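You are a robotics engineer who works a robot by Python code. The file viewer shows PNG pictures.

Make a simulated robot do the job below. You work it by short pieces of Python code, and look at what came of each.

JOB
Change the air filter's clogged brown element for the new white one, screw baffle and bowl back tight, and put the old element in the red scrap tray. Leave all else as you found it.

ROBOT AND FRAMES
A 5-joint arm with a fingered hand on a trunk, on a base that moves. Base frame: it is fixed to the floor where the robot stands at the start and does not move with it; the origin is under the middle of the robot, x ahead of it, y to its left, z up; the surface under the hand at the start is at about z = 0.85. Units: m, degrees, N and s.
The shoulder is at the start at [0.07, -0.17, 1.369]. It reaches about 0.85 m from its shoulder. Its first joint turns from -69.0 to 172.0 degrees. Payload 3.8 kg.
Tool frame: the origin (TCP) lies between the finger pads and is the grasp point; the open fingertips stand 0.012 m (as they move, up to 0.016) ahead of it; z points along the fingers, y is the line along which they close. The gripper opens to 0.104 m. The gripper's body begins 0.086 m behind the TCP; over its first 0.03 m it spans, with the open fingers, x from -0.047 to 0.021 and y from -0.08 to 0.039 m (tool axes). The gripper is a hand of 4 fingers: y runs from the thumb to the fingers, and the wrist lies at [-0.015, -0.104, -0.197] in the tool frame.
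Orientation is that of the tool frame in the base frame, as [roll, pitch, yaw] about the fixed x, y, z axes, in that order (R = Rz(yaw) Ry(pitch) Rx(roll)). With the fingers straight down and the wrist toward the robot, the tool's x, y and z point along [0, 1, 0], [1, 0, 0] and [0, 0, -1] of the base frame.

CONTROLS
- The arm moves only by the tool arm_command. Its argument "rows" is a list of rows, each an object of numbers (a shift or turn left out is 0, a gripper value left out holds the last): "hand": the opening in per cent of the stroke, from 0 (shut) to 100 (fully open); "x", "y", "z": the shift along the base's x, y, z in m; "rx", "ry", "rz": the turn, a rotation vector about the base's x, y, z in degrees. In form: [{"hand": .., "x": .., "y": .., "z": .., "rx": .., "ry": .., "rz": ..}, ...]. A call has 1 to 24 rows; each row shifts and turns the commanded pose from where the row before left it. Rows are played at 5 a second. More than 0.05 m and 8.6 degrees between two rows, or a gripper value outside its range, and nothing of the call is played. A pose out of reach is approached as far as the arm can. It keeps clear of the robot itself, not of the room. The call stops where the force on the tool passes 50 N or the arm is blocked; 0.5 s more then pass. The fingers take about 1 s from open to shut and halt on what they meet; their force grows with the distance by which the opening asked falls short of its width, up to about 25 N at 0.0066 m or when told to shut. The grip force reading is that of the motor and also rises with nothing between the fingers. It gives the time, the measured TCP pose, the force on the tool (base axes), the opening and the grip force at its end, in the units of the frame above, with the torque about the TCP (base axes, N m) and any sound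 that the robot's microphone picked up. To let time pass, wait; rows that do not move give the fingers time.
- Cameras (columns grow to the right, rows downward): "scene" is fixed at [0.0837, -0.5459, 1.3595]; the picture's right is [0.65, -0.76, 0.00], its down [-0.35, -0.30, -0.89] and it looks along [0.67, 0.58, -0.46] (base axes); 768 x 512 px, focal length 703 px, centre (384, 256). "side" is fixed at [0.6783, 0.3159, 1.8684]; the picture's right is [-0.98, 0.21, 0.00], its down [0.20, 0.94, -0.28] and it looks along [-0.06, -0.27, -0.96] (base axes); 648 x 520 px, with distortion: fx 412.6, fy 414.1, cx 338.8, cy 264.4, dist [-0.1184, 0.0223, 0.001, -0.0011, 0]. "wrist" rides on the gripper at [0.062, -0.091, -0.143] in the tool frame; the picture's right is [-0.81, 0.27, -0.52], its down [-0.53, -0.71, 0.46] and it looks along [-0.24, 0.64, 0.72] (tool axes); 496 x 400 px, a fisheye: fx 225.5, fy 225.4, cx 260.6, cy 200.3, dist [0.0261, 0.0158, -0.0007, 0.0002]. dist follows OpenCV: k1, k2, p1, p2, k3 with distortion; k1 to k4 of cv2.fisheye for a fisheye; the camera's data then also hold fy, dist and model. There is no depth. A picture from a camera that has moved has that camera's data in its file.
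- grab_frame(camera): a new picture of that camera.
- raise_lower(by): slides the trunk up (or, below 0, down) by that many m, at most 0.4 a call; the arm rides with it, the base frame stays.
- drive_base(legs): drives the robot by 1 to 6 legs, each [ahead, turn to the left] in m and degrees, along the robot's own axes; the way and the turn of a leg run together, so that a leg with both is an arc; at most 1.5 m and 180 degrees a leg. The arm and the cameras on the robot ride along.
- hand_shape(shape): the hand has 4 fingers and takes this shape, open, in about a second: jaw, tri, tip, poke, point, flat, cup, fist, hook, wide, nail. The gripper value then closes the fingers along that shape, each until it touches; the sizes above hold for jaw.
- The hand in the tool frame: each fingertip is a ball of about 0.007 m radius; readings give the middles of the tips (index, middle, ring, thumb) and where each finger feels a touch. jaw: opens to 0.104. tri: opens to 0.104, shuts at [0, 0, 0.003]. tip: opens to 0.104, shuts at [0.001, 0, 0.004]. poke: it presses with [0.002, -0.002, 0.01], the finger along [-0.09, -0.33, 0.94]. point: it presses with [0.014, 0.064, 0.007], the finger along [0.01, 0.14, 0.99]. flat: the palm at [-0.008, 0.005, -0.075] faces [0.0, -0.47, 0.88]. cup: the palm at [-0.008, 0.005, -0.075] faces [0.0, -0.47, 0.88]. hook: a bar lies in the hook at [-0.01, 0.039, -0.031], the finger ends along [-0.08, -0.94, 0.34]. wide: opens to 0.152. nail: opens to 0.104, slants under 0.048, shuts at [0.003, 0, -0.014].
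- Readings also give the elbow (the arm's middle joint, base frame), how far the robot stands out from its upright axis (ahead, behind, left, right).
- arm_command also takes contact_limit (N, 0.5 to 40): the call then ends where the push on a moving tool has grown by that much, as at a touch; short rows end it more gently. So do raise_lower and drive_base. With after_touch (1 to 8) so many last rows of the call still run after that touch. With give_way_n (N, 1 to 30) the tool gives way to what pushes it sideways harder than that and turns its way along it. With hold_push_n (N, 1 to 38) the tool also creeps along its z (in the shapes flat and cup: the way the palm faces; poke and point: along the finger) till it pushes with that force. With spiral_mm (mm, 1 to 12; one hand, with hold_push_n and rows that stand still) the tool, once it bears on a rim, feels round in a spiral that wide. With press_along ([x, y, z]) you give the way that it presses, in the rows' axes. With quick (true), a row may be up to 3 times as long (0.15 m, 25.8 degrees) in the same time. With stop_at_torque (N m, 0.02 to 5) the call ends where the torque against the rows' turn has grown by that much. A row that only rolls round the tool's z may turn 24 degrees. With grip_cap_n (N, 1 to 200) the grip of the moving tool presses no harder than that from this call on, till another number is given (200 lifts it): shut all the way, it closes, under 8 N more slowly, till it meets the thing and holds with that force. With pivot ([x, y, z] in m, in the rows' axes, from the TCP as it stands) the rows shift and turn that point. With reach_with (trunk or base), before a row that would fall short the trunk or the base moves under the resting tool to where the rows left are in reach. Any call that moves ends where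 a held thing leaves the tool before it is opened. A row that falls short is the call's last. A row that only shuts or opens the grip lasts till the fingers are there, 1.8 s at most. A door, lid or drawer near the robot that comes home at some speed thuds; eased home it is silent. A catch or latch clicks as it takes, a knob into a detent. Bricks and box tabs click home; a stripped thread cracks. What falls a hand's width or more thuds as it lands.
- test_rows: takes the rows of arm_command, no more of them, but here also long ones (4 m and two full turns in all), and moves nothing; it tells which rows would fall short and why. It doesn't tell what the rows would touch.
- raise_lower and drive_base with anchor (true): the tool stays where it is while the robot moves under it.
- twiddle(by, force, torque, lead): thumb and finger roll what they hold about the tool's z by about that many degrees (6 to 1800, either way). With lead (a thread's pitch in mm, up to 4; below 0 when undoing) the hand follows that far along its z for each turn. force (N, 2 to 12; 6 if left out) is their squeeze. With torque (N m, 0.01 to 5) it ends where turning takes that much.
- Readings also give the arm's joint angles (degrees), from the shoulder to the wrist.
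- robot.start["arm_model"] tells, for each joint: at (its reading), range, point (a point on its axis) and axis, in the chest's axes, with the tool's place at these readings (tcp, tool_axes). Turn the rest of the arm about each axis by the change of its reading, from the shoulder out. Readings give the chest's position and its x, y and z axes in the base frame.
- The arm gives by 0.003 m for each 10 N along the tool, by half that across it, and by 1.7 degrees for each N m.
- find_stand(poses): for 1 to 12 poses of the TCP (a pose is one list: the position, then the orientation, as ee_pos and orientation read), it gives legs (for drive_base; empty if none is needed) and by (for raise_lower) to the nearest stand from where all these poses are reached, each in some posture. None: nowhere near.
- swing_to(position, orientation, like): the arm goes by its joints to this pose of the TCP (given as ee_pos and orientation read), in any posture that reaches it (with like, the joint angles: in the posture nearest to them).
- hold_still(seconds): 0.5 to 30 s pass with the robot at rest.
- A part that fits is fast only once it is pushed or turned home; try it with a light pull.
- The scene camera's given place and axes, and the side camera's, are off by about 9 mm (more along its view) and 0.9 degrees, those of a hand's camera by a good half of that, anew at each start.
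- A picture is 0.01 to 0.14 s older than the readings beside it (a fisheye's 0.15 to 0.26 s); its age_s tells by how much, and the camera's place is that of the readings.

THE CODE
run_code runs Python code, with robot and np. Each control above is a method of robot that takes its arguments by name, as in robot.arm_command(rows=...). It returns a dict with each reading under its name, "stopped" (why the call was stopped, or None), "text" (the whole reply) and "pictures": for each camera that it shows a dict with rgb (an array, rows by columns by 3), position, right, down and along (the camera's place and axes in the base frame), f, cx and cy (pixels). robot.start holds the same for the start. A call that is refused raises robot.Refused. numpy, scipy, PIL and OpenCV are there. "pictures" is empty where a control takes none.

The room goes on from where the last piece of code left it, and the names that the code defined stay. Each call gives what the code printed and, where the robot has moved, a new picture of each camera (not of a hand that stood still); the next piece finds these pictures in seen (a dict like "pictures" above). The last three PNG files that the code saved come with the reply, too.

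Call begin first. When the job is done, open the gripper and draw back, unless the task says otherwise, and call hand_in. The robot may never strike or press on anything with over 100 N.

Request:
begin()

```text
The code runs in /workdir/runs/start0.
clock: 0.0
ee_pos: [0.3552, -0.1522, 0.9803]
orientation: [180.0, -0.3, 90.1]
wrist_force: [0.1, -1.1, 0.2]
ft_torque: [0.0, -0.01, 0.0]
gripper_width: 0.1037
finger_force: 0.1
shape: jaw
fingertips: [[0.0058, 0.0576, 0.0037], [-0.0112, 0.0583, 0.0039], [-0.0283, 0.0584, -0.0001], [0.0003, -0.059, 0.0031]]
joint angles: [-15.8, -0.5, 0.0, 142.1, 0.0, -89.3, -0.4]
elbow: [0.0053, -0.1628, 1.031]
trunk travel left (down, up): [-0.821, 0.119]
robot x, y, heading: [0.0009, -0.0028, 0.1]
stands out: [0.432, 0.272, 0.309, 0.309]
chest position: [-0.001, -0.0013, 1.3676]
chest axes: [[1.0, 0.0, 0.0], [0.0, 1.0, 0.0001], [0.0, -0.0001, 1.0]]
at 0 s; pictures: scene, wrist, side
```

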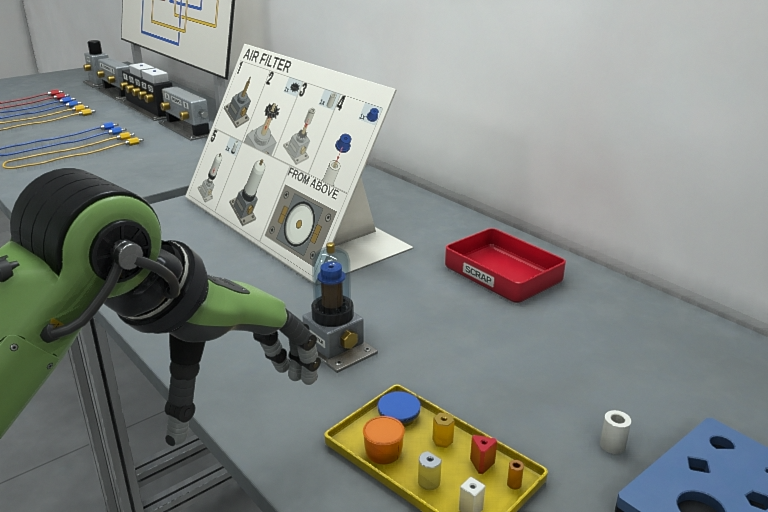

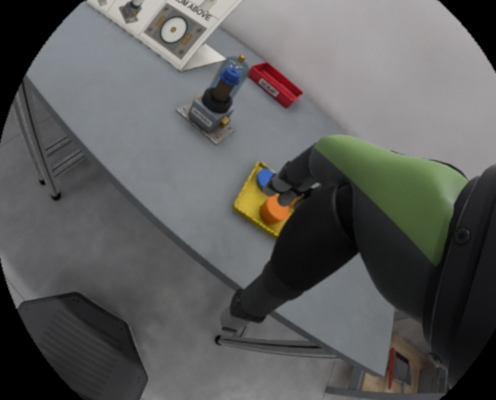

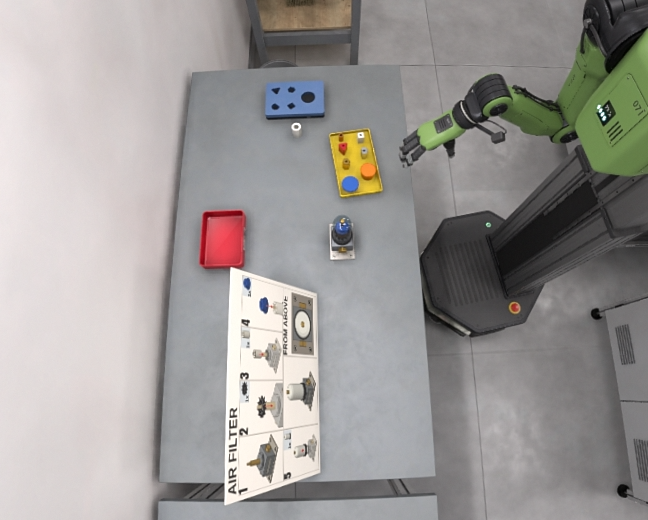

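```python
from PIL import Image
import json, os
print(os.getcwd())
print(robot.start.keys())
for k,v in robot.start.items():
    if k not in('pictures',): print(k, v)
P=robot.start['pictures']
for k,v in P.items(): print(k,{a:b for a,b in v.items() if a!='rgb'})
def crop(rgb,box,s,name):
    im=Image.fromarray(np.asarray(rgb)).crop(box); im=im.resize((int(im.width*s),int(im.height*s)),Image.LANCZOS); im.save(name)
crop(P['scene']['rgb'],(180,30,420,290),4,'a.png')
crop(P['scene']['rgb'],(280,225,400,385),6,'b.png')
crop(P['side']['rgb'],(190,190,380,510),3.5,'c.png')
```

```text
/workdir/runs/start0
dict_keys(['stopped', 'text', 'clock', 'ee_pos', 'orientation', 'wrist_force', 'ft_torque', 'gripper_width', 'finger_force', 'shape', 'fingertips', 'joint angles', 'elbow', 'trunk travel left (down, up)', 'robot x, y, heading', 'stands out', 'chest position', 'chest axes', 'pictures', 'arm_model'])
stopped None
text clock: 0.0
ee_pos: [0.3552, -0.1522, 0.9803]
orientation: [180.0, -0.3, 90.1]
wrist_force: [0.1, -1.1, 0.2]
ft_torque: [0.0, -0.01, 0.0]
gripper_width: 0.1037
finger_force: 0.1
shape: jaw
fingertips: [[0.0058, 0.0576, 0.0037], [-0.0112, 0.0583, 0.0039], [-0.0283, 0.0584, -0.0001], [0.0003, -0.059, 0.0031]]
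joint angles: [-15.8, -0.5, 0.0, 142.1, 0.0, -89.3, -0.4]
elbow: [0.0053, -0.1628, 1.031]
trunk travel left (down, up): [-0.821, 0.119]
robot x, y, heading: [0.0009, -0.0028, 0.1]
stands out: [0.432, 0.272, 0.309, 0.309]
chest position: [-0.001, -0.0013, 1.3676]
chest axes: [[1.0, 0.0, 0.0], [0.0, 1.0, 0.0001], [0.0, -0.0001, 1.0]]
clock 0.0
ee_pos [0.3552, -0.1522, 0.9803]
orientation [180.0, -0.3, 90.1]
wrist_force [0.1, -1.1, 0.2]
ft_torque [0.0, -0.01, 0.0]
gripper_width 0.1037
finger_force 0.1
shape jaw
fingertips [[0.0058, 0.0576, 0.0037], [-0.0112, 0.0583, 0.0039], [-0.0283, 0.0584, -0.0001], [0.0003, -0.059, 0.0031]]
joint angles [-15.8, -0.5, 0.0, 142.1, 0.0, -89.3, -0.4]
elbow [0.0053, -0.1628, 1.031]
trunk travel left (down, up) [-0.821, 0.119]
robot x, y, heading [0.0009, -0.0028, 0.1]
stands out [0.432, 0.272, 0.309, 0.309]
chest position [-0.001, -0.0013, 1.3676]
chest axes [[1.0, 0.0, 0.0], [0.0, 1.0, 0.0001], [0.0, -0.0001, 1.0]]
arm_model {'at': [-15.8, -0.55, 0.0, 142.14, 0.0, -89.33, -0.43], 'range': [[-66.0, 170.0], [-23.0, 147.0], [0.0, 0.0], [2.0, 144.0], [0.0, 0.0], [-115.0, 115.0], [-172.0, 172.0]], 'point': [[0.07, -0.1002, 0.0001], [0.07, -0.1694, 0.0001], [0.0423, -0.1684, -0.0979], [0.0061, -0.1662, -0.3347], [0.0967, -0.1667, -0.3048], [0.252, -0.1681, -0.1906], [0.2851, -0.1678, -0.2345]], 'axis': [[0.0, -1.0, 0.0001], [-0.9622, 0.0, 0.2722], [0.0, 0.0, 0.0], [-0.0026, -1.0, -0.0091], [0.0, 0.0, 0.0], [-0.0026, -1.0, -0.0091], [0.6019, 0.0057, -0.7986]], 'slides': [False, False, False, False, False, False, False], 'tcp': [0.3564, -0.1519, -0.3878], 'tool_axes': [[-0.0033, 1.0, 0.0046], [1.0, 0.0033, 0.0001], [0.0001, 0.0046, -1.0]]}
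scene {'position': array([ 0.0837, -0.5459,  1.3595]), 'right': array([ 0.653 , -0.7574,  0.    ]), 'down': array([-0.3483, -0.3002, -0.888 ]), 'along': array([ 0.6726,  0.5798, -0.4598]), 'f': 703.4, 'cx': 384.0, 'cy': 256.0, 'age_s': 0.072}
wrist {'position': array([ 0.2638, -0.0908,  1.1247]), 'right': array([ 0.2779, -0.8112,  0.5146]), 'down': array([-0.7121, -0.5334, -0.4564]), 'along': array([ 0.6448, -0.2395, -0.7259]), 'f': 225.5, 'cx': 260.6, 'cy': 200.3, 'fy': 225.4, 'dist': array([ 0.0261,  0.0158, -0.0007,  0.0002]), 'model': 'fisheye', 'age_s': 0.204}
side {'position': array([0.6783, 0.3159, 1.8684]), 'right': array([-0.9783,  0.2074,  0.    ]), 'down': array([ 0.1991,  0.9393, -0.2796]), 'along': array([-0.058 , -0.2735, -0.9601]), 'f': 412.6, 'cx': 338.8, 'cy': 264.4, 'fy': 414.1, 'dist': array([-0.1184,  0.0223,  0.001 , -0.0011,  0.    ]), 'model': 'radial', 'age_s': 0.108}
at 0 s; pictures: a.png, b.png, c.png
```

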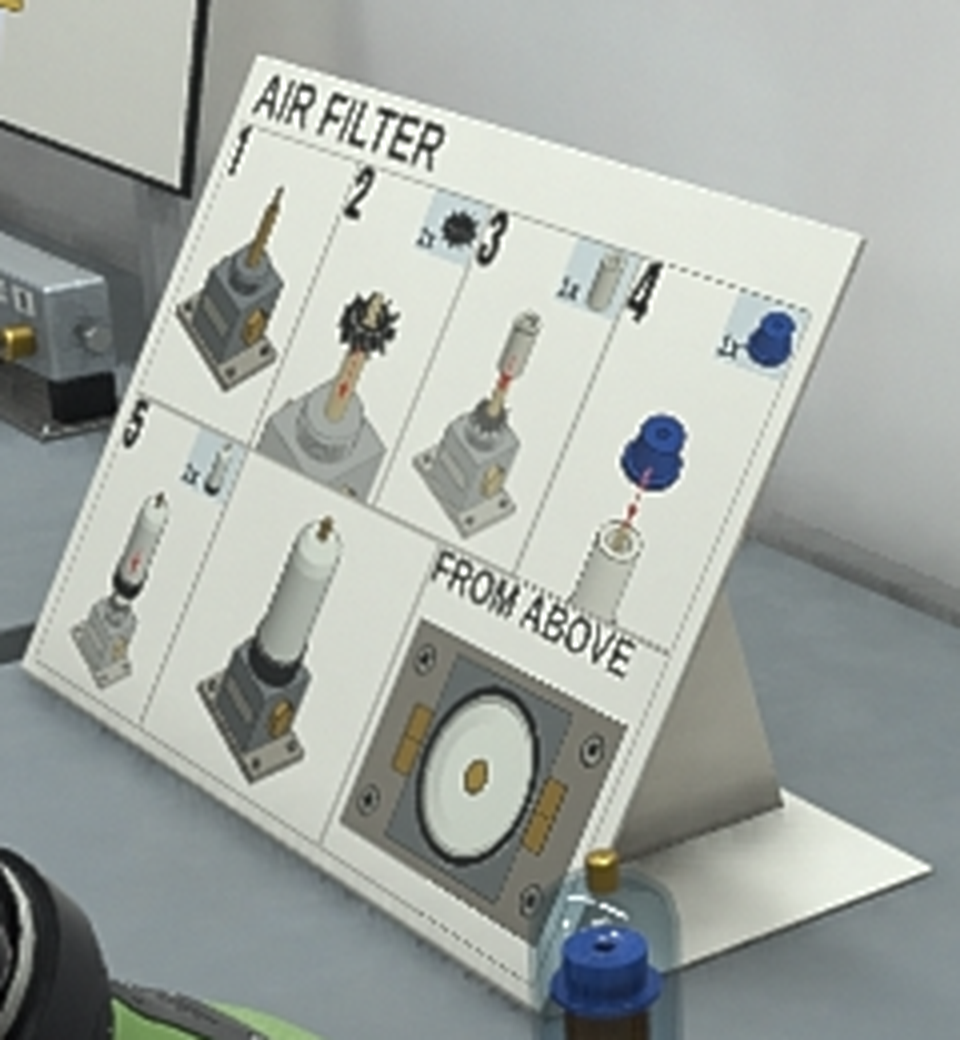

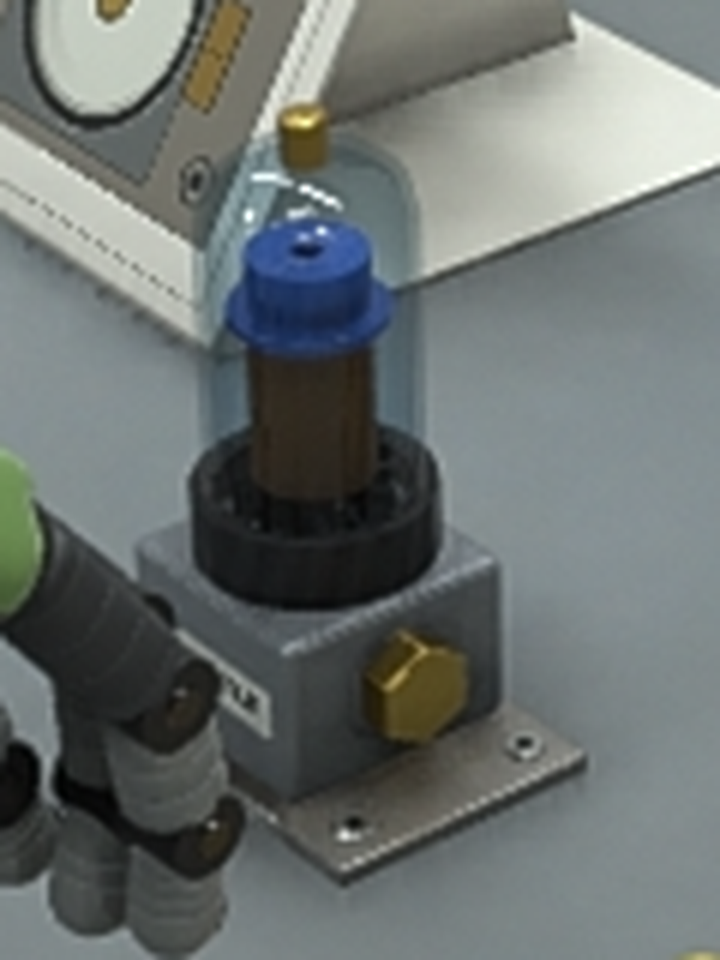

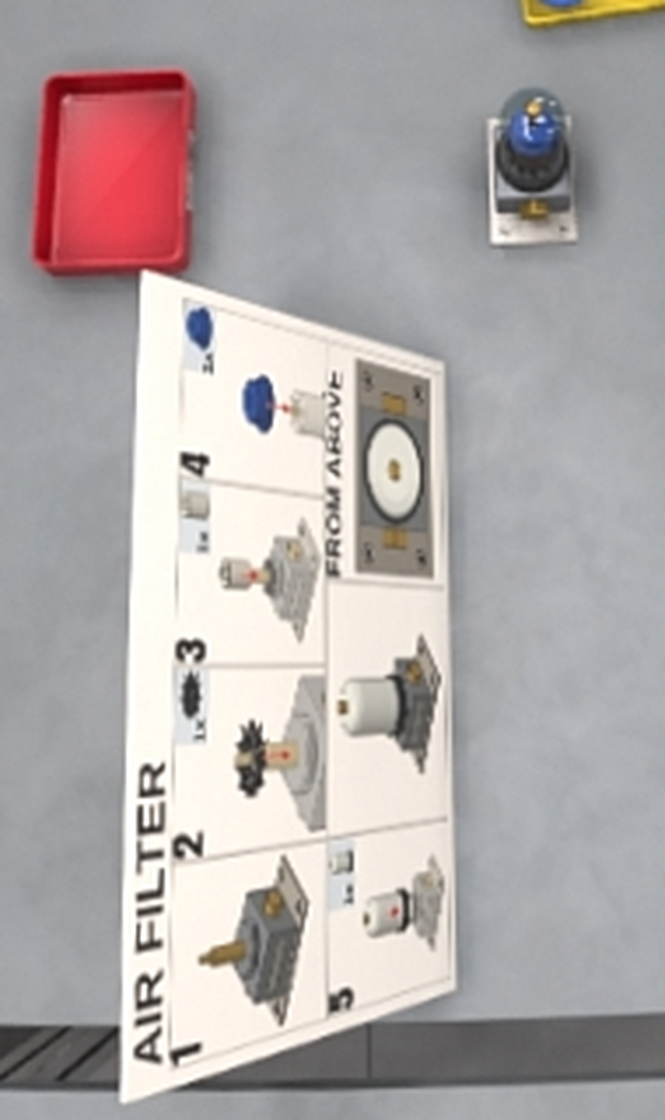

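```python
import cv2
from scipy.spatial.transform import Rotation as Rot
from scipy.optimize import least_squares
np.set_printoptions(precision=4,suppress=True,linewidth=150)
def camR(c):
    M=np.array([c['right'],c['down'],c['along']],float)
    U,S,Vt=np.linalg.svd(M); return U@Vt
def camK(c): return np.array([[c['f'],0,c['cx']],[0,c.get('fy',c['f']),c['cy']],[0,0,1.]])
def ray(c,uv):
    p=np.array([[uv]],float); K=camK(c)
    if c.get('model')=='fisheye': n=cv2.fisheye.undistortPoints(p,K,np.array(c['dist'],float))[0,0]
    elif 'dist' in c: n=cv2.undistortPointsIter(p,K,np.array(c['dist'],float),None,None,(3,50,1e-9))[0,0]
    else: n=[(uv[0]-c['cx'])/c['f'],(uv[1]-c['cy'])/c['f']]
    d=camR(c).T@np.array([n[0],n[1],1]); return np.array(c['position'],float),d/np.linalg.norm(d)
def proj(c,X):
    X=np.atleast_2d(np.array(X,float)); q=(X-c['position'])@camR(c).T; K=camK(c)
    if c.get('model')=='fisheye': u=cv2.fisheye.projectPoints(q[None].copy(),np.zeros(3),np.zeros(3),K,np.array(c['dist'],float))[0][0]
    else: u=cv2.projectPoints(q,np.zeros(3),np.zeros(3),K,np.array(c.get('dist',np.zeros(5)),float))[0][:,0]
    return u if len(u)>1 else u[0]
def onz(c,uv,z):
    o,d=ray(c,uv); return o+d*(z-o[2])/d[2]
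def tri(*obs):
    A=np.zeros((3,3));b=np.zeros(3);rs=[]
    for c,uv in obs:
        o,d=ray(c,uv);M=np.eye(3)-np.outer(d,d);A+=M;b+=M@o;rs.append((o,M))
    X=np.linalg.solve(A,b); return X,[round(float(np.linalg.norm(M@(X-o))),4) for o,M in rs]
S,D,W=P['scene'],P['side'],P['wrist']
print('drain top',tri((S,(330.5,245)),(D,(342.5,220))), tri((S,(330.5,245)),(D,(342.5,220)),(W,(242,57))))
print('new el top',tri((S,(617.5,418)),(D,(296,126))))
print('plate corner',tri((S,(377.5,351)),(D,(329.5,224))))
print('orange',tri((S,(383,431)),(D,(368,170))))
for n,uv in dict(tr1=(492,230),tr2=(566,261),tr3=(517,286),tr4=(446,247)).items(): print(n,onz(S,uv,0.88))
crop(S['rgb'],(580,390,660,470),8,'a.png')
crop(W['rgb'],(150,20,320,160),6,'b.png')
crop(D['rgb'],(260,70,400,280),5,'c.png')
```

```text
drain top (array([ 0.5935, -0.0296,  1.0001]), [0.0033, 0.0033]) (array([ 0.5934, -0.0281,  0.9985]), [0.0022, 0.0049, 0.0031])
new el top (array([ 0.6503, -0.3682,  0.8985]), [0.0045, 0.0045])
plate corner (array([ 0.6164, -0.0803,  0.8639]), [0.0031, 0.0031])
orange (array([ 0.4875, -0.1995,  0.8921]), [0.0023, 0.0023])
tr1 [ 0.966  -0.0129  0.88  ]
tr2 [ 0.9468 -0.1532  0.88  ]
tr3 [ 0.8363 -0.1376  0.88  ]
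tr4 [0.8691 0.0068 0.88  ]
at 0 s; pictures: a.png, b.png, c.png
```

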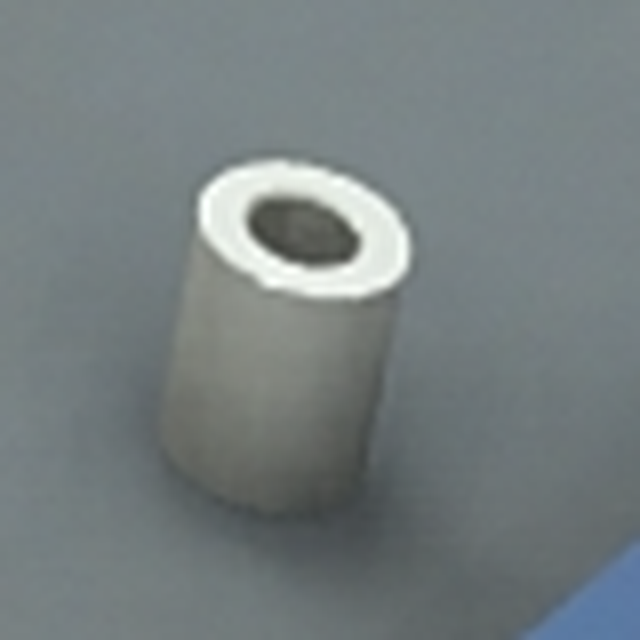

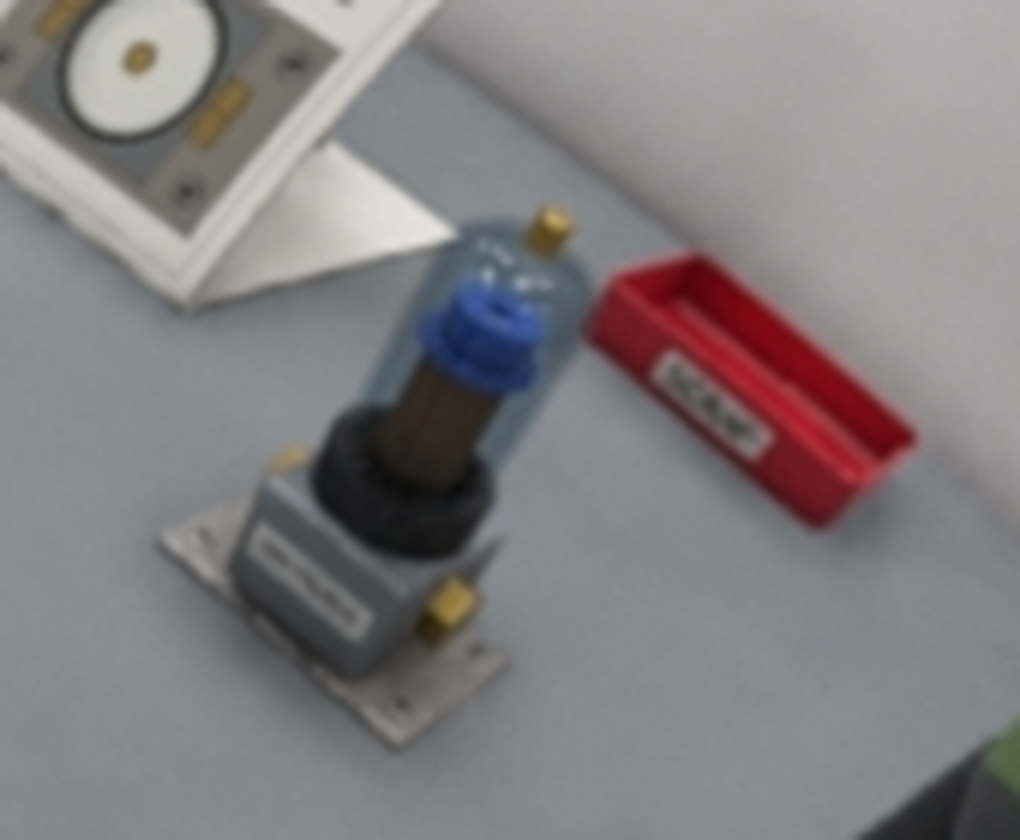

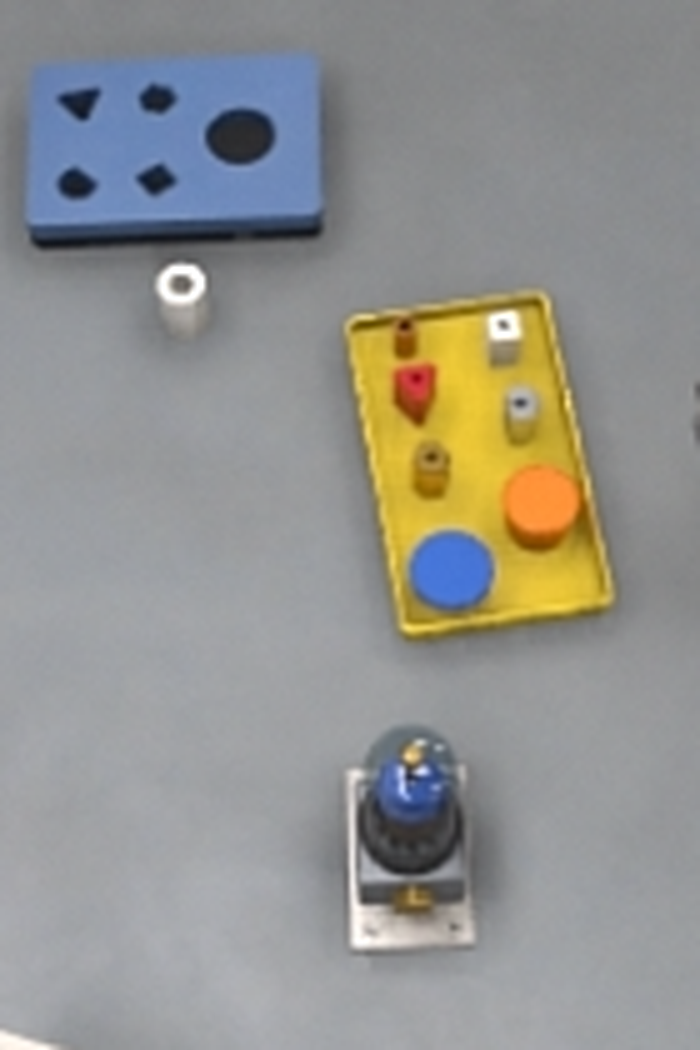

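```python
AM=robot.start['arm_model']
JI=[0,1,3,5,6]
def fk(q):
    p=np.array(AM['tcp'],float); R=np.array(AM['tool_axes'],float).T
    U,_,Vt=np.linalg.svd(R);R=U@Vt
    for j in reversed(JI):
        a=np.array(AM['axis'][j],float);a/=np.linalg.norm(a);o=np.array(AM['point'][j])
        Q=Rot.from_rotvec(a*np.radians(q[j]-AM['at'][j])).as_matrix()
        p=o+Q@(p-o);R=Q@R
    return p,R
def RofO(o): return Rot.from_euler('xyz',o,degrees=True).as_matrix()
def OofR(R): return Rot.from_matrix(R).as_euler('xyz',degrees=True)
def Rdown(yaw): return RofO([180,0,yaw])
def ik_down(p,chest,CR,q0=None,zdir=(0,0,-1)):
    q0=np.array(AM['at'] if q0 is None else q0,float)
    lo=np.array([AM['range'][j][0] for j in JI]);hi=np.array([AM['range'][j][1] for j in JI])
    def full(x):
        q=np.zeros(7);q[JI]=x;return q
    def f(x):
        pp,R=fk(full(x));pp=chest+CR@pp;R=CR@R
        return np.r_[(pp-p)*1000,(R[:,2]-zdir)*200]
    r=least_squares(f,np.clip(q0[JI],lo+.01,hi-.01),bounds=(lo,hi))
    q=full(r.x);pp,R=fk(q)
    return q,CR@R,np.linalg.norm(r.fun)
st=robot.start
print(fk(st['joint angles'])[0]+st['chest position'], OofR(fk(st['joint angles'])[1]))
for cz in (1.25,1.3676,1.48):
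  for cx_,cy_ in((0,0),(0.1,0),(0.1,0.12)):
    print('chest',cx_,cy_,cz)
    for p in ([0.593,-0.029,0.93],[0.593,-0.029,0.97],[0.593,-0.029,1.08],[0.65,-0.368,0.88],[0.88,-0.07,0.9],[0.72,-0.15,0.92]):
        q,R,e=ik_down(np.array(p),np.array([cx_,cy_,cz]),np.eye(3))
        print('   ',p,q[JI].round(1),OofR(R).round(1),round(e,2))
```

```text
[ 0.3555 -0.1534  0.9796] [-179.9959   -0.2335   90.1788]
chest 0 0 1.25
    [0.593, -0.029, 0.93] [ 30.  -14.5  97.1 -92.8 -21.1] [-180.    -0.   114.5] 0.0
    [0.593, -0.029, 0.97] [ 34.  -14.8  99.4 -99.1 -20.6] [-180.     0.   115.1] 0.0
    [0.593, -0.029, 1.08] [  47.6  -15.2  101.2 -114.   -17.1] [180.    0.  115.2] 0.0
    [0.65, -0.368, 0.88] [ 35.8  19.8  73.  -76.7  27.1] [-180.     0.    55.9] 0.0
    [0.88, -0.07, 0.9] [ 69.9  -5.4  10.8 -31.2  -0.9] [167.4  -1.2  95.6] 81.83
    [0.72, -0.15, 0.92] [ 47.6  -0.4  63.5 -74.1  -0.4] [180.    0.   90.6] 0.0
chest 0.1 0 1.25
    [0.593, -0.029, 0.93] [  16.7  -18.8  119.1 -103.7  -30.9] [180.    0.  121.2] 0.0
    [0.593, -0.029, 0.97] [  22.   -19.2  121.4 -111.5  -30.5] [180.    0.  122.6] 0.0
    [0.593, -0.029, 1.08] [  30.4  -20.2  127.7 -115.   -23. ] [169.8  -0.7 116.6] 45.13
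    [0.65, -0.368, 0.88] [ 19.5  24.9  99.  -90.8  41.4] [180.    0.   46.1] 0.0
    [0.88, -0.07, 0.9] [ 70.8  -6.3  10.7 -43.8  -3.2] [179.2  -0.1  98.5] 4.43
    [0.72, -0.15, 0.92] [ 30.8  -0.5  95.4 -89.2  -0.7] [180.    0.   90.8] 0.0
chest 0.1 0.12 1.25
    [0.593, -0.029, 0.93] [  14.6   -0.9  125.5 -103.1   -1.4] [180.    0.   91.3] 0.0
    [0.593, -0.029, 0.97] [  20.2   -0.9  128.2 -111.3   -1.4] [-180.     0.    91.4] 0.0
    [0.593, -0.029, 1.08] [  28.6   -1.1  134.5 -115.    -0.9] [168.9  -0.2  91.1] 48.75
    [0.65, -0.368, 0.88] [ 26.   33.8  81.4 -89.1  56.2] [180.   -0.   23.6] 0.0
    [0.88, -0.07, 0.9] [ 67.3   2.7  18.7 -49.    1.7] [180.    0.   86.2] 0.0
    [0.72, -0.15, 0.92] [ 31.1  12.6  93.2 -89.3  18. ] [-180.     0.    68.8] 0.0
chest 0 0 1.3676
    [0.593, -0.029, 0.93] [ 22.1 -13.   84.8 -72.1 -20.2] [180.    0.  111.3] 0.0
    [0.593, -0.029, 0.97] [ 24.  -13.6  90.  -79.4 -20.8] [180.    0.  112.5] 0.0
    [0.593, -0.029, 1.08] [ 33.2 -14.8  99.  -97.9 -20.7] [180.   0. 115.] 0.0
    [0.65, -0.368, 0.88] [ 33.9  17.4  52.8 -53.5  24.3] [-180.     0.    60.2] 0.0
    [0.88, -0.07, 0.9] [ 60.6  -5.1  10.9 -20.7  -1.7] [166.1  -1.1  95.5] 116.78
    [0.72, -0.15, 0.92] [ 45.4  -0.3  43.9 -52.3  -0.4] [180.    0.   90.6] 0.0
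chest 0.1 0 1.3676
    [0.593, -0.029, 0.93] [  5.7 -16.8 107.1 -79.5 -28.6] [180.   -0.  115.2] 0.0
    [0.593, -0.029, 0.97] [  8.6 -17.7 112.  -87.9 -29.9] [180.    0.  117.4] 0.0
    [0.593, -0.029, 1.08] [  20.9  -19.2  121.  -110.1  -30.6] [180.    0.  122.4] 0.0
    [0.65, -0.368, 0.88] [ 13.6  21.8  83.3 -66.8  36.8] [180.    0.   53.8] 0.0
    [0.88, -0.07, 0.9] [ 59.6  -5.8  10.8 -28.2  -3.7] [174.6  -0.4  97.7] 37.01
    [0.72, -0.15, 0.92] [ 23.9  -0.4  81.7 -68.6  -0.7] [180.    0.   90.7] 0.0
chest 0.1 0.12 1.3676
    [0.593, -0.029, 0.93] [  3.6  -0.8 112.2 -78.8  -1.3] [180.    0.   91.1] 0.0
    [0.593, -0.029, 0.97] [  6.4  -0.8 117.6 -87.   -1.3] [180.    0.   91.2] 0.0
    [0.593, -0.029, 1.08] [  19.    -0.9  127.7 -109.8   -1.4] [-180.    -0.    91.4] 0.0
    [0.65, -0.368, 0.88] [ 21.2  29.9  65.7 -64.3  50.5] [180.   -0.   34.2] 0.0
    [0.88, -0.07, 0.9] [ 59.6   2.5  11.  -29.1   2.7] [175.4  -0.5  85.8] 31.36
    [0.72, -0.15, 0.92] [ 24.4  11.2  79.5 -68.5  17.1] [-180.     0.    71.5] 0.0
chest 0 0 1.48
    [0.593, -0.029, 0.93] [ 21.5 -11.   63.1 -49.2 -17.1] [-180.     0.   107.9] 0.0
    [0.593, -0.029, 0.97] [ 20.7 -11.7  72.3 -57.9 -18.4] [-180.     0.   109.1] 0.0
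    [0.593, -0.029, 1.08] [ 23.9 -13.5  89.7 -79.  -20.8] [180.    0.  112.4] 0.0
    [0.65, -0.368, 0.88] [ 44.   15.1  11.  -18.2  17.6] [177.9  -0.3  65.5] 20.49
    [0.88, -0.07, 0.9] [ 52.9  -4.7  10.9 -12.8  -2.5] [165.8  -0.9  95.3] 166.37
    [0.72, -0.15, 0.92] [ 50.4  -0.3  11.  -21.2   0.2] [176.8  -0.3  90. ] 26.35
chest 0.1 0 1.48
    [0.593, -0.029, 0.93] [  2.9 -13.9  87.8 -56.1 -23.4] [180.    0.  109.8] 0.0
    [0.593, -0.029, 0.97] [  3.  -15.   95.6 -64.5 -25.4] [180.    0.  111.5] 0.0
    [0.593, -0.029, 1.08] [  8.4 -17.6 111.8 -87.4 -29.8] [180.    0.  117.2] 0.0
    [0.65, -0.368, 0.88] [ 16.7  17.9  56.4 -40.7  29.3] [-180.     0.    60.5] 0.0
    [0.88, -0.07, 0.9] [ 50.3  -5.3  10.9 -15.7  -3.9] [171.3  -0.6  96.8] 87.78
    [0.72, -0.15, 0.92] [ 24.7  -0.4  57.8 -45.5  -0.6] [180.    0.   90.6] 0.0
chest 0.1 0.12 1.48
    [0.593, -0.029, 0.93] [  0.7  -0.6  92.5 -56.2  -1. ] [180.    0.   90.8] 0.0
    [0.593, -0.029, 0.97] [  0.9  -0.7 100.3 -64.2  -1.1] [180.    0.   90.9] 0.0
    [0.593, -0.029, 1.08] [  6.2  -0.8 117.3 -86.5  -1.3] [180.    0.   91.1] 0.0
    [0.65, -0.368, 0.88] [ 30.8  25.   27.3 -29.6  37.1] [180.   -0.   45.4] 0.0
    [0.88, -0.07, 0.9] [ 50.3   2.4  11.  -16.2   3.2] [171.9  -0.7  85.9] 82.4
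    [0.72, -0.15, 0.92] [ 25.7   9.5  54.8 -44.6  14.3] [180.    0.   74.4] 0.0
at 0 s; pictures: none, as the robot has not moved
```

```python
for uv in [(400,66),(435,476),(192,72),(160,481),(420,260)]: print('table',uv,onz(D,uv,0.85))
for uv in [(85,300),(270,510)]: print('tableS',uv,onz(S,uv,0.85))
for uv in [(56,197),(218,341),(42,181)]: print('feet',uv,onz(W,uv,0.0))
for uv,z in [((230,268),1.1),((225,503),1.1),((318,293),.85),((320,473),.85)]: print('sign',onz(D,uv,z))
print('sign top right',tri((S,(396,88)),(D,(230.5,267.5))),'bottom right',tri((S,(313,283)),(D,(317,293))))
print('sign foot',onz(S,(413,247),.855))
for uv in [(329,132),(370,128),(383,192),(339,197)]: print('yellow',onz(D,uv,0.865))
for uv in [(265,83),(324,80),(325,113),(265,116)]: print('blue',onz(D,uv,0.89))
crop(W['rgb'],(0,0,496,400),2.5,'a.png')
crop(D['rgb'],(380,0,648,400),3,'b.png')
```

```text
table (400, 66) [ 0.2982 -0.5598  0.85  ]
table (435, 476) [0.504  0.5685 0.85  ]
table (192, 72) [ 0.9352 -0.6794  0.85  ]
table (160, 481) [1.1342 0.4529 0.85  ]
table (420, 260) [0.4084 0.0578 0.85  ]
tableS (85, 300) [0.4527 0.3271 0.85  ]
tableS (270, 510) [ 0.3716 -0.158   0.85  ]
feet (56, 197) [0.5335 0.5422 0.    ]
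feet (218, 341) [ 0.3344 -0.5215  0.    ]
feet (42, 181) [0.5516 0.6724 0.    ]
sign [0.8408 0.0601 1.1   ]
sign [0.913  0.4751 1.1   ]
sign [0.6836 0.0881 0.85  ]
sign [0.7621 0.5039 0.85  ]
sign top right (array([0.8314, 0.0704, 1.121 ]), [0.0053, 0.0053]) bottom right (array([0.6814, 0.0951, 0.8666]), [0.0059, 0.0059])
sign foot [0.8756 0.0756 0.855 ]
yellow [ 0.564  -0.3566  0.865 ]
yellow [ 0.447  -0.3459  0.865 ]
yellow [ 0.4597 -0.1427  0.865 ]
yellow [ 0.5784 -0.1525  0.865 ]
blue [ 0.7157 -0.546   0.89  ]
blue [ 0.5453 -0.5188  0.89  ]
blue [ 0.5652 -0.404   0.89  ]
blue [ 0.7324 -0.4308  0.89  ]
at 0 s; pictures: a.png, b.png
```

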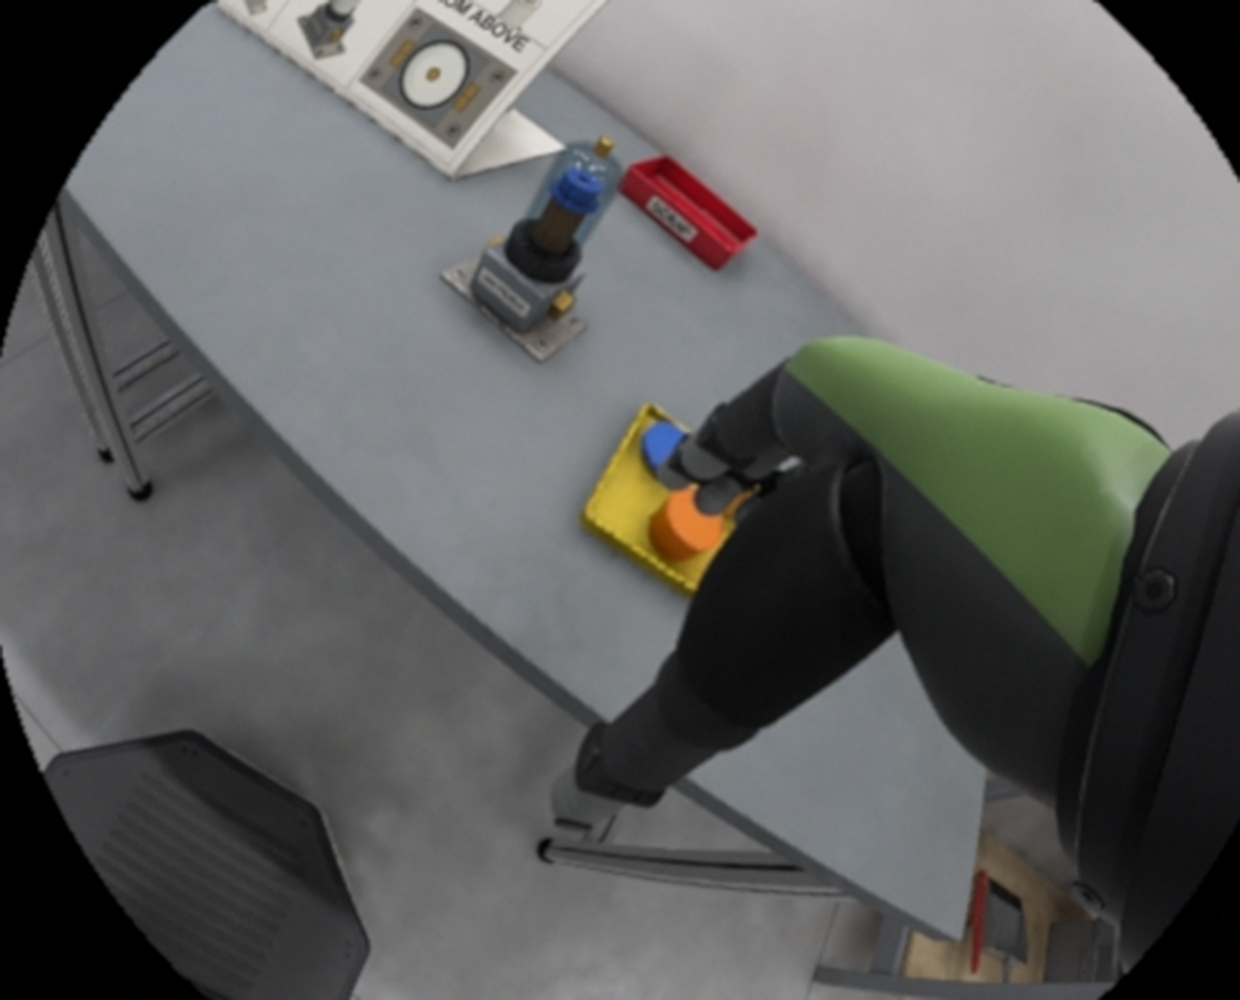

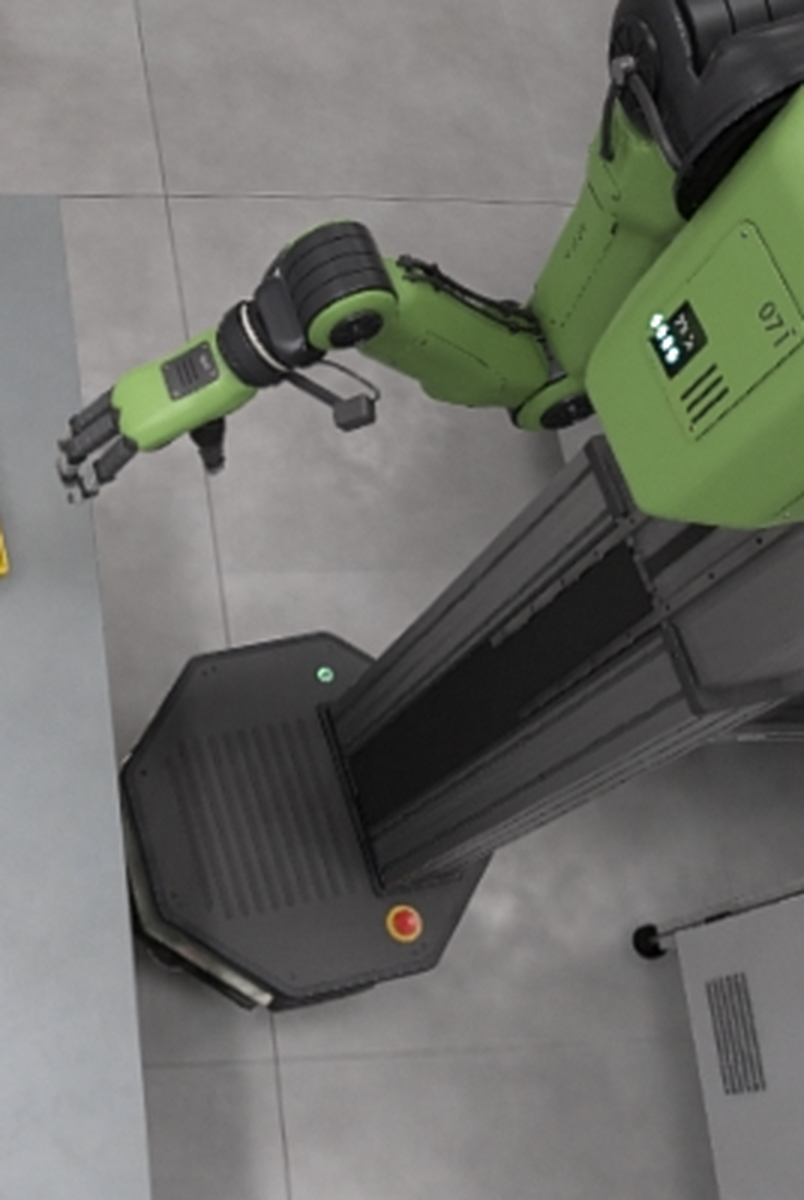

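```python
for (bx,by,h) in [(0.12,0.21,-12),(0.13,0.25,-18),(0.14,0.28,-22)]:
  CR=Rot.from_euler('z',h,degrees=True).as_matrix()
  for cz in (1.25,1.3676):
    print('chest',bx,by,h,cz)
    for p in ([0.593,-0.029,0.93],[0.593,-0.029,0.97],[0.593,-0.029,1.08],[0.65,-0.368,0.88],[0.88,-0.07,0.9],[0.70,-0.15,0.88],[0.5,0.05,0.88]):
        q,R,e=ik_down(np.array(p),np.array([bx,by,cz]),CR)
        print('   ',p,q[JI].round(1),OofR(R).round(1),round(e,2))
```

```text
chest 0.12 0.21 -12 1.25
    [0.593, -0.029, 0.93] [  17.3   -2.9  121.1 -101.5   -4.5] [180.    0.   82.5] 0.0
    [0.593, -0.029, 0.97] [  22.5   -2.9  123.7 -109.4   -4.5] [180.    0.   82.7] 0.0
    [0.593, -0.029, 1.08] [  32.    -3.1  129.2 -115.    -3.5] [170.7  -0.2  82. ] 41.57
    [0.65, -0.368, 0.88] [ 38.8  26.6  63.8 -74.2  35.4] [180.  -0.  31.] 0.0
    [0.88, -0.07, 0.9] [ 70.7  -2.8  10.9 -41.6  -1. ] [177.   -0.3  81.3] 16.74
    [0.7, -0.15, 0.88] [ 31.3   7.8  85.  -80.   11.1] [180.  -0.  65.] 0.0
    [0.5, 0.05, 0.88] [ -3.8 -15.1 134.5 -96.4 -25.6] [180.   -0.   97.9] 0.0
chest 0.12 0.21 -12 1.3676
    [0.593, -0.029, 0.93] [  6.8  -2.5 108.2 -78.1  -4.2] [180.    0.   81.6] 0.0
    [0.593, -0.029, 0.97] [  9.5  -2.7 113.5 -86.   -4.4] [-180.     0.    81.9] 0.0
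    [0.593, -0.029, 1.08] [  21.5   -2.9  123.3 -107.9   -4.5] [180.    0.   82.6] 0.0
    [0.65, -0.368, 0.88] [ 39.   23.4  40.2 -48.8  30.9] [180.    0.   37.2] 0.0
    [0.88, -0.07, 0.9] [ 59.8  -2.5  10.9 -26.8  -0.9] [173.   -0.6  80.8] 49.85
    [0.7, -0.15, 0.88] [ 27.6   6.8  67.2 -58.3  10.1] [180.    0.   66.8] 0.0
    [0.5, 0.05, 0.88] [-12.7 -12.7 117.1 -68.9 -20.8] [-180.    -0.    92.1] 0.0
chest 0.13 0.25 -18 1.25
    [0.593, -0.029, 0.93] [  19.3   -4.6  117.7 -100.3   -7.3] [180.    0.   79.4] 0.0
    [0.593, -0.029, 0.97] [  24.3   -4.7  120.2 -107.8   -7.2] [180.    0.   79.7] 0.0
    [0.593, -0.029, 1.08] [  34.6   -5.   125.1 -115.    -5.6] [172.1  -0.1  78.8] 35.68
    [0.65, -0.368, 0.88] [ 47.   22.3  50.9 -65.9  25.5] [180.    0.   34.4] 0.0
    [0.88, -0.07, 0.9] [ 70.5  -5.8  10.8 -39.5  -2.2] [175.1  -0.5  79.1] 28.31
    [0.7, -0.15, 0.88] [ 35.1   4.8  78.6 -76.9   6.5] [180.   -0.   64.1] 0.0
    [0.5, 0.05, 0.88] [ -2.3 -15.  132.9 -96.3 -25.4] [180.    0.   92.1] 0.0
chest 0.13 0.25 -18 1.3676
    [0.593, -0.029, 0.93] [  9.2  -4.1 105.  -77.4  -6.8] [180.    0.   78.1] 0.0
    [0.593, -0.029, 0.97] [ 11.8  -4.3 110.2 -85.2  -7.1] [180.    0.   78.5] 0.0
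    [0.593, -0.029, 1.08] [  23.3   -4.7  119.8 -106.4   -7.2] [180.    0.   79.6] 0.0
    [0.65, -0.368, 0.88] [ 55.2  20.   10.9 -31.4  18.7] [179.2  -0.1  40.4] 5.54
    [0.88, -0.07, 0.9] [ 59.9  -5.3  10.9 -25.5  -2.8] [171.6  -0.7  78.6] 61.82
    [0.7, -0.15, 0.88] [ 32.3   4.2  59.5 -55.1   5.9] [180.   -0.   65.1] 0.0
    [0.5, 0.05, 0.88] [-11.2 -12.6 115.8 -69.2 -20.8] [180.    0.   86.4] 0.0
chest 0.14 0.28 -22 1.25
    [0.593, -0.029, 0.93] [ 20.6  -5.3 115.5 -99.5  -8.2] [180.    0.   76.4] 0.0
    [0.593, -0.029, 0.97] [  25.4   -5.4  118.  -106.8   -8.1] [180.    0.   76.8] 0.0
    [0.593, -0.029, 1.08] [  36.3   -5.6  122.4 -115.    -6.4] [173.   -0.1  76. ] 31.68
    [0.65, -0.368, 0.88] [ 54.2  19.9  38.  -58.5  19.3] [180.  -0.  36.] 0.0
    [0.88, -0.07, 0.9] [ 70.3  -7.5  10.7 -38.2  -2.9] [174.   -0.5  77.2] 35.1
    [0.7, -0.15, 0.88] [ 37.7   3.2  74.  -74.8   4.2] [180.    0.   62.7] 0.0
    [0.5, 0.05, 0.88] [ -1.3 -14.2 132.  -96.1 -24.1] [180.    0.   87.3] 0.0
chest 0.14 0.28 -22 1.3676
    [0.593, -0.029, 0.93] [ 10.8  -4.7 102.9 -76.9  -7.7] [180.   0.  75.] 0.0
    [0.593, -0.029, 0.97] [ 13.3  -4.9 108.1 -84.7  -8. ] [180.    0.   75.5] 0.0
    [0.593, -0.029, 1.08] [  24.5   -5.4  117.6 -105.4   -8.1] [180.    0.   76.7] 0.0
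    [0.65, -0.368, 0.88] [ 55.8  18.2  11.  -29.1  16.5] [176.9  -0.4  40. ] 22.0
    [0.88, -0.07, 0.9] [ 59.8  -7.   10.8 -24.7  -3.8] [170.8  -0.7  76.7] 68.84
    [0.7, -0.15, 0.88] [ 35.7   2.8  53.7 -52.5   3.8] [-180.     0.    63.3] 0.0
    [0.5, 0.05, 0.88] [-10.1 -12.  114.9 -69.3 -19.9] [180.    0.   81.9] 0.0
at 0 s; pictures: none, as the robot has not moved
```

```python
LOG=[]
def show(r,keys=('stopped','ee_pos','orientation','wrist_force','ft_torque','gripper_width','finger_force','joint angles')):
    global last
    last=r
    print(' | '.join(f"{k}: {r.get(k)}" for k in keys))
    return r
r=robot.raise_lower(by=0.1);print(r['text'])
r=robot.drive_base(legs=[[0,55.7]]);print(r['text'])
```

```text
clock: 1.8
ee_pos: [0.357, -0.1525, 1.0797]
orientation: [180.0, -0.2, 90.1]
wrist_force: [0.3, -0.4, -0.4]
ft_torque: [0.0, 0.01, 0.0]
gripper_width: 0.1037
finger_force: 0.1
shape: jaw
fingertips: [[0.0058, 0.0576, 0.0037], [-0.0112, 0.0583, 0.0039], [-0.0283, 0.0584, -0.0001], [0.0003, -0.059, 0.0031]]
joint angles: [-15.8, -0.5, 0.0, 142.1, 0.0, -89.3, -0.4]
elbow: [0.0093, -0.1666, 1.1354]
trunk travel left (down, up): [-0.921, 0.019]
robot x, y, heading: [0.0009, -0.0028, 0.1]
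stands out: [0.432, 0.272, 0.309, 0.309]
chest position: [-0.0003, -0.0015, 1.4684]
chest axes: [[1.0, 0.0, 0.0], [0.0, 1.0, 0.0002], [0.0, -0.0002, 1.0]]
clock: 4.8
ee_pos: [0.3292, 0.2048, 1.0818]
orientation: [180.0, -0.3, 145.2]
wrist_force: [0.4, 0.3, -0.5]
ft_torque: [0.0, -0.01, 0.03]
gripper_width: 0.1037
finger_force: 0.0
shape: jaw
fingertips: [[0.0058, 0.0576, 0.0037], [-0.0112, 0.0583, 0.0039], [-0.0283, 0.0584, -0.0001], [0.0003, -0.059, 0.0031]]
joint angles: [-15.8, -0.5, 0.0, 142.1, 0.0, -89.2, -0.4]
elbow: [0.1371, -0.0885, 1.1335]
trunk travel left (down, up): [-0.921, 0.019]
robot x, y, heading: [0.0001, 0.0035, 55.2]
stands out: [0.432, 0.272, 0.309, 0.309]
chest position: [-0.0001, -0.0018, 1.4684]
chest axes: [[0.5722, 0.8201, 0.0002], [-0.8201, 0.5722, 0.0004], [0.0002, -0.0004, 1.0]]
at 5 s; pictures: scene, wrist, side
```

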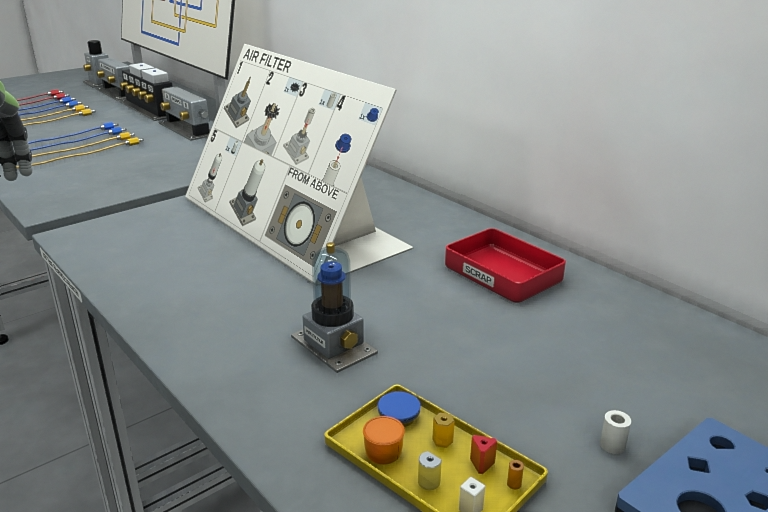

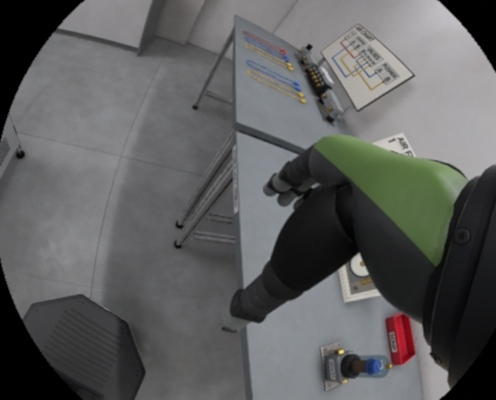

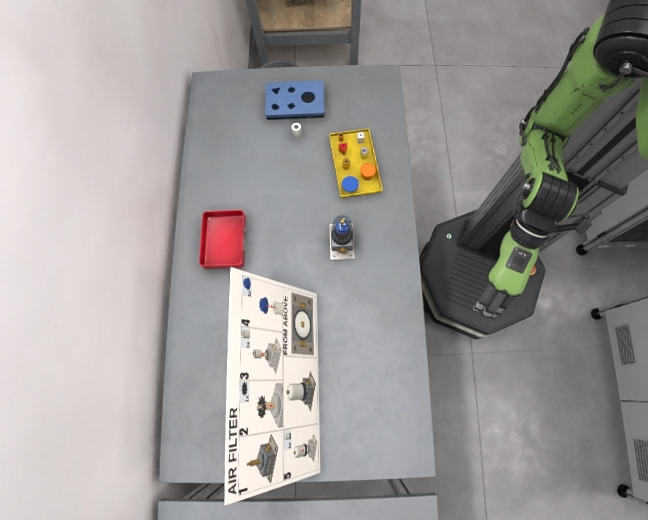

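```python
CLEAN={k:dict(v) for k,v in seen.items()}
r=robot.drive_base(legs=[[0.266,0],[0,-69]]);print(r['text'])
crop(CLEAN['scene']['rgb'],(280,230,390,385),7,'a.png')
crop(CLEAN['scene']['rgb'],(20,225,120,325),6,'b.png')
```

```text
clock: 9.7
ee_pos: [0.4633, -0.0131, 1.0806]
orientation: [179.9, -0.3, 76.3]
wrist_force: [0.0, 0.0, 0.6]
ft_torque: [0.01, 0.04, 0.03]
gripper_width: 0.1037
finger_force: 0.0
shape: jaw
fingertips: [[0.0058, 0.0576, 0.0037], [-0.0112, 0.0583, 0.0039], [-0.0283, 0.0584, -0.0001], [0.0003, -0.059, 0.0031]]
joint angles: [-15.9, -0.6, 0.0, 142.1, 0.0, -89.2, -0.4]
elbow: [0.12, 0.0561, 1.1339]
trunk travel left (down, up): [-0.921, 0.019]
robot x, y, heading: [0.1518, 0.2197, -13.8]
stands out: [0.432, 0.272, 0.309, 0.309]
chest position: [0.154, 0.2195, 1.4687]
chest axes: [[0.971, -0.2391, -0.0001], [0.2391, 0.971, 0.0], [0.0001, 0.0, 1.0]]
at 10 s; pictures: scene, wrist, side, a.png, b.png
```

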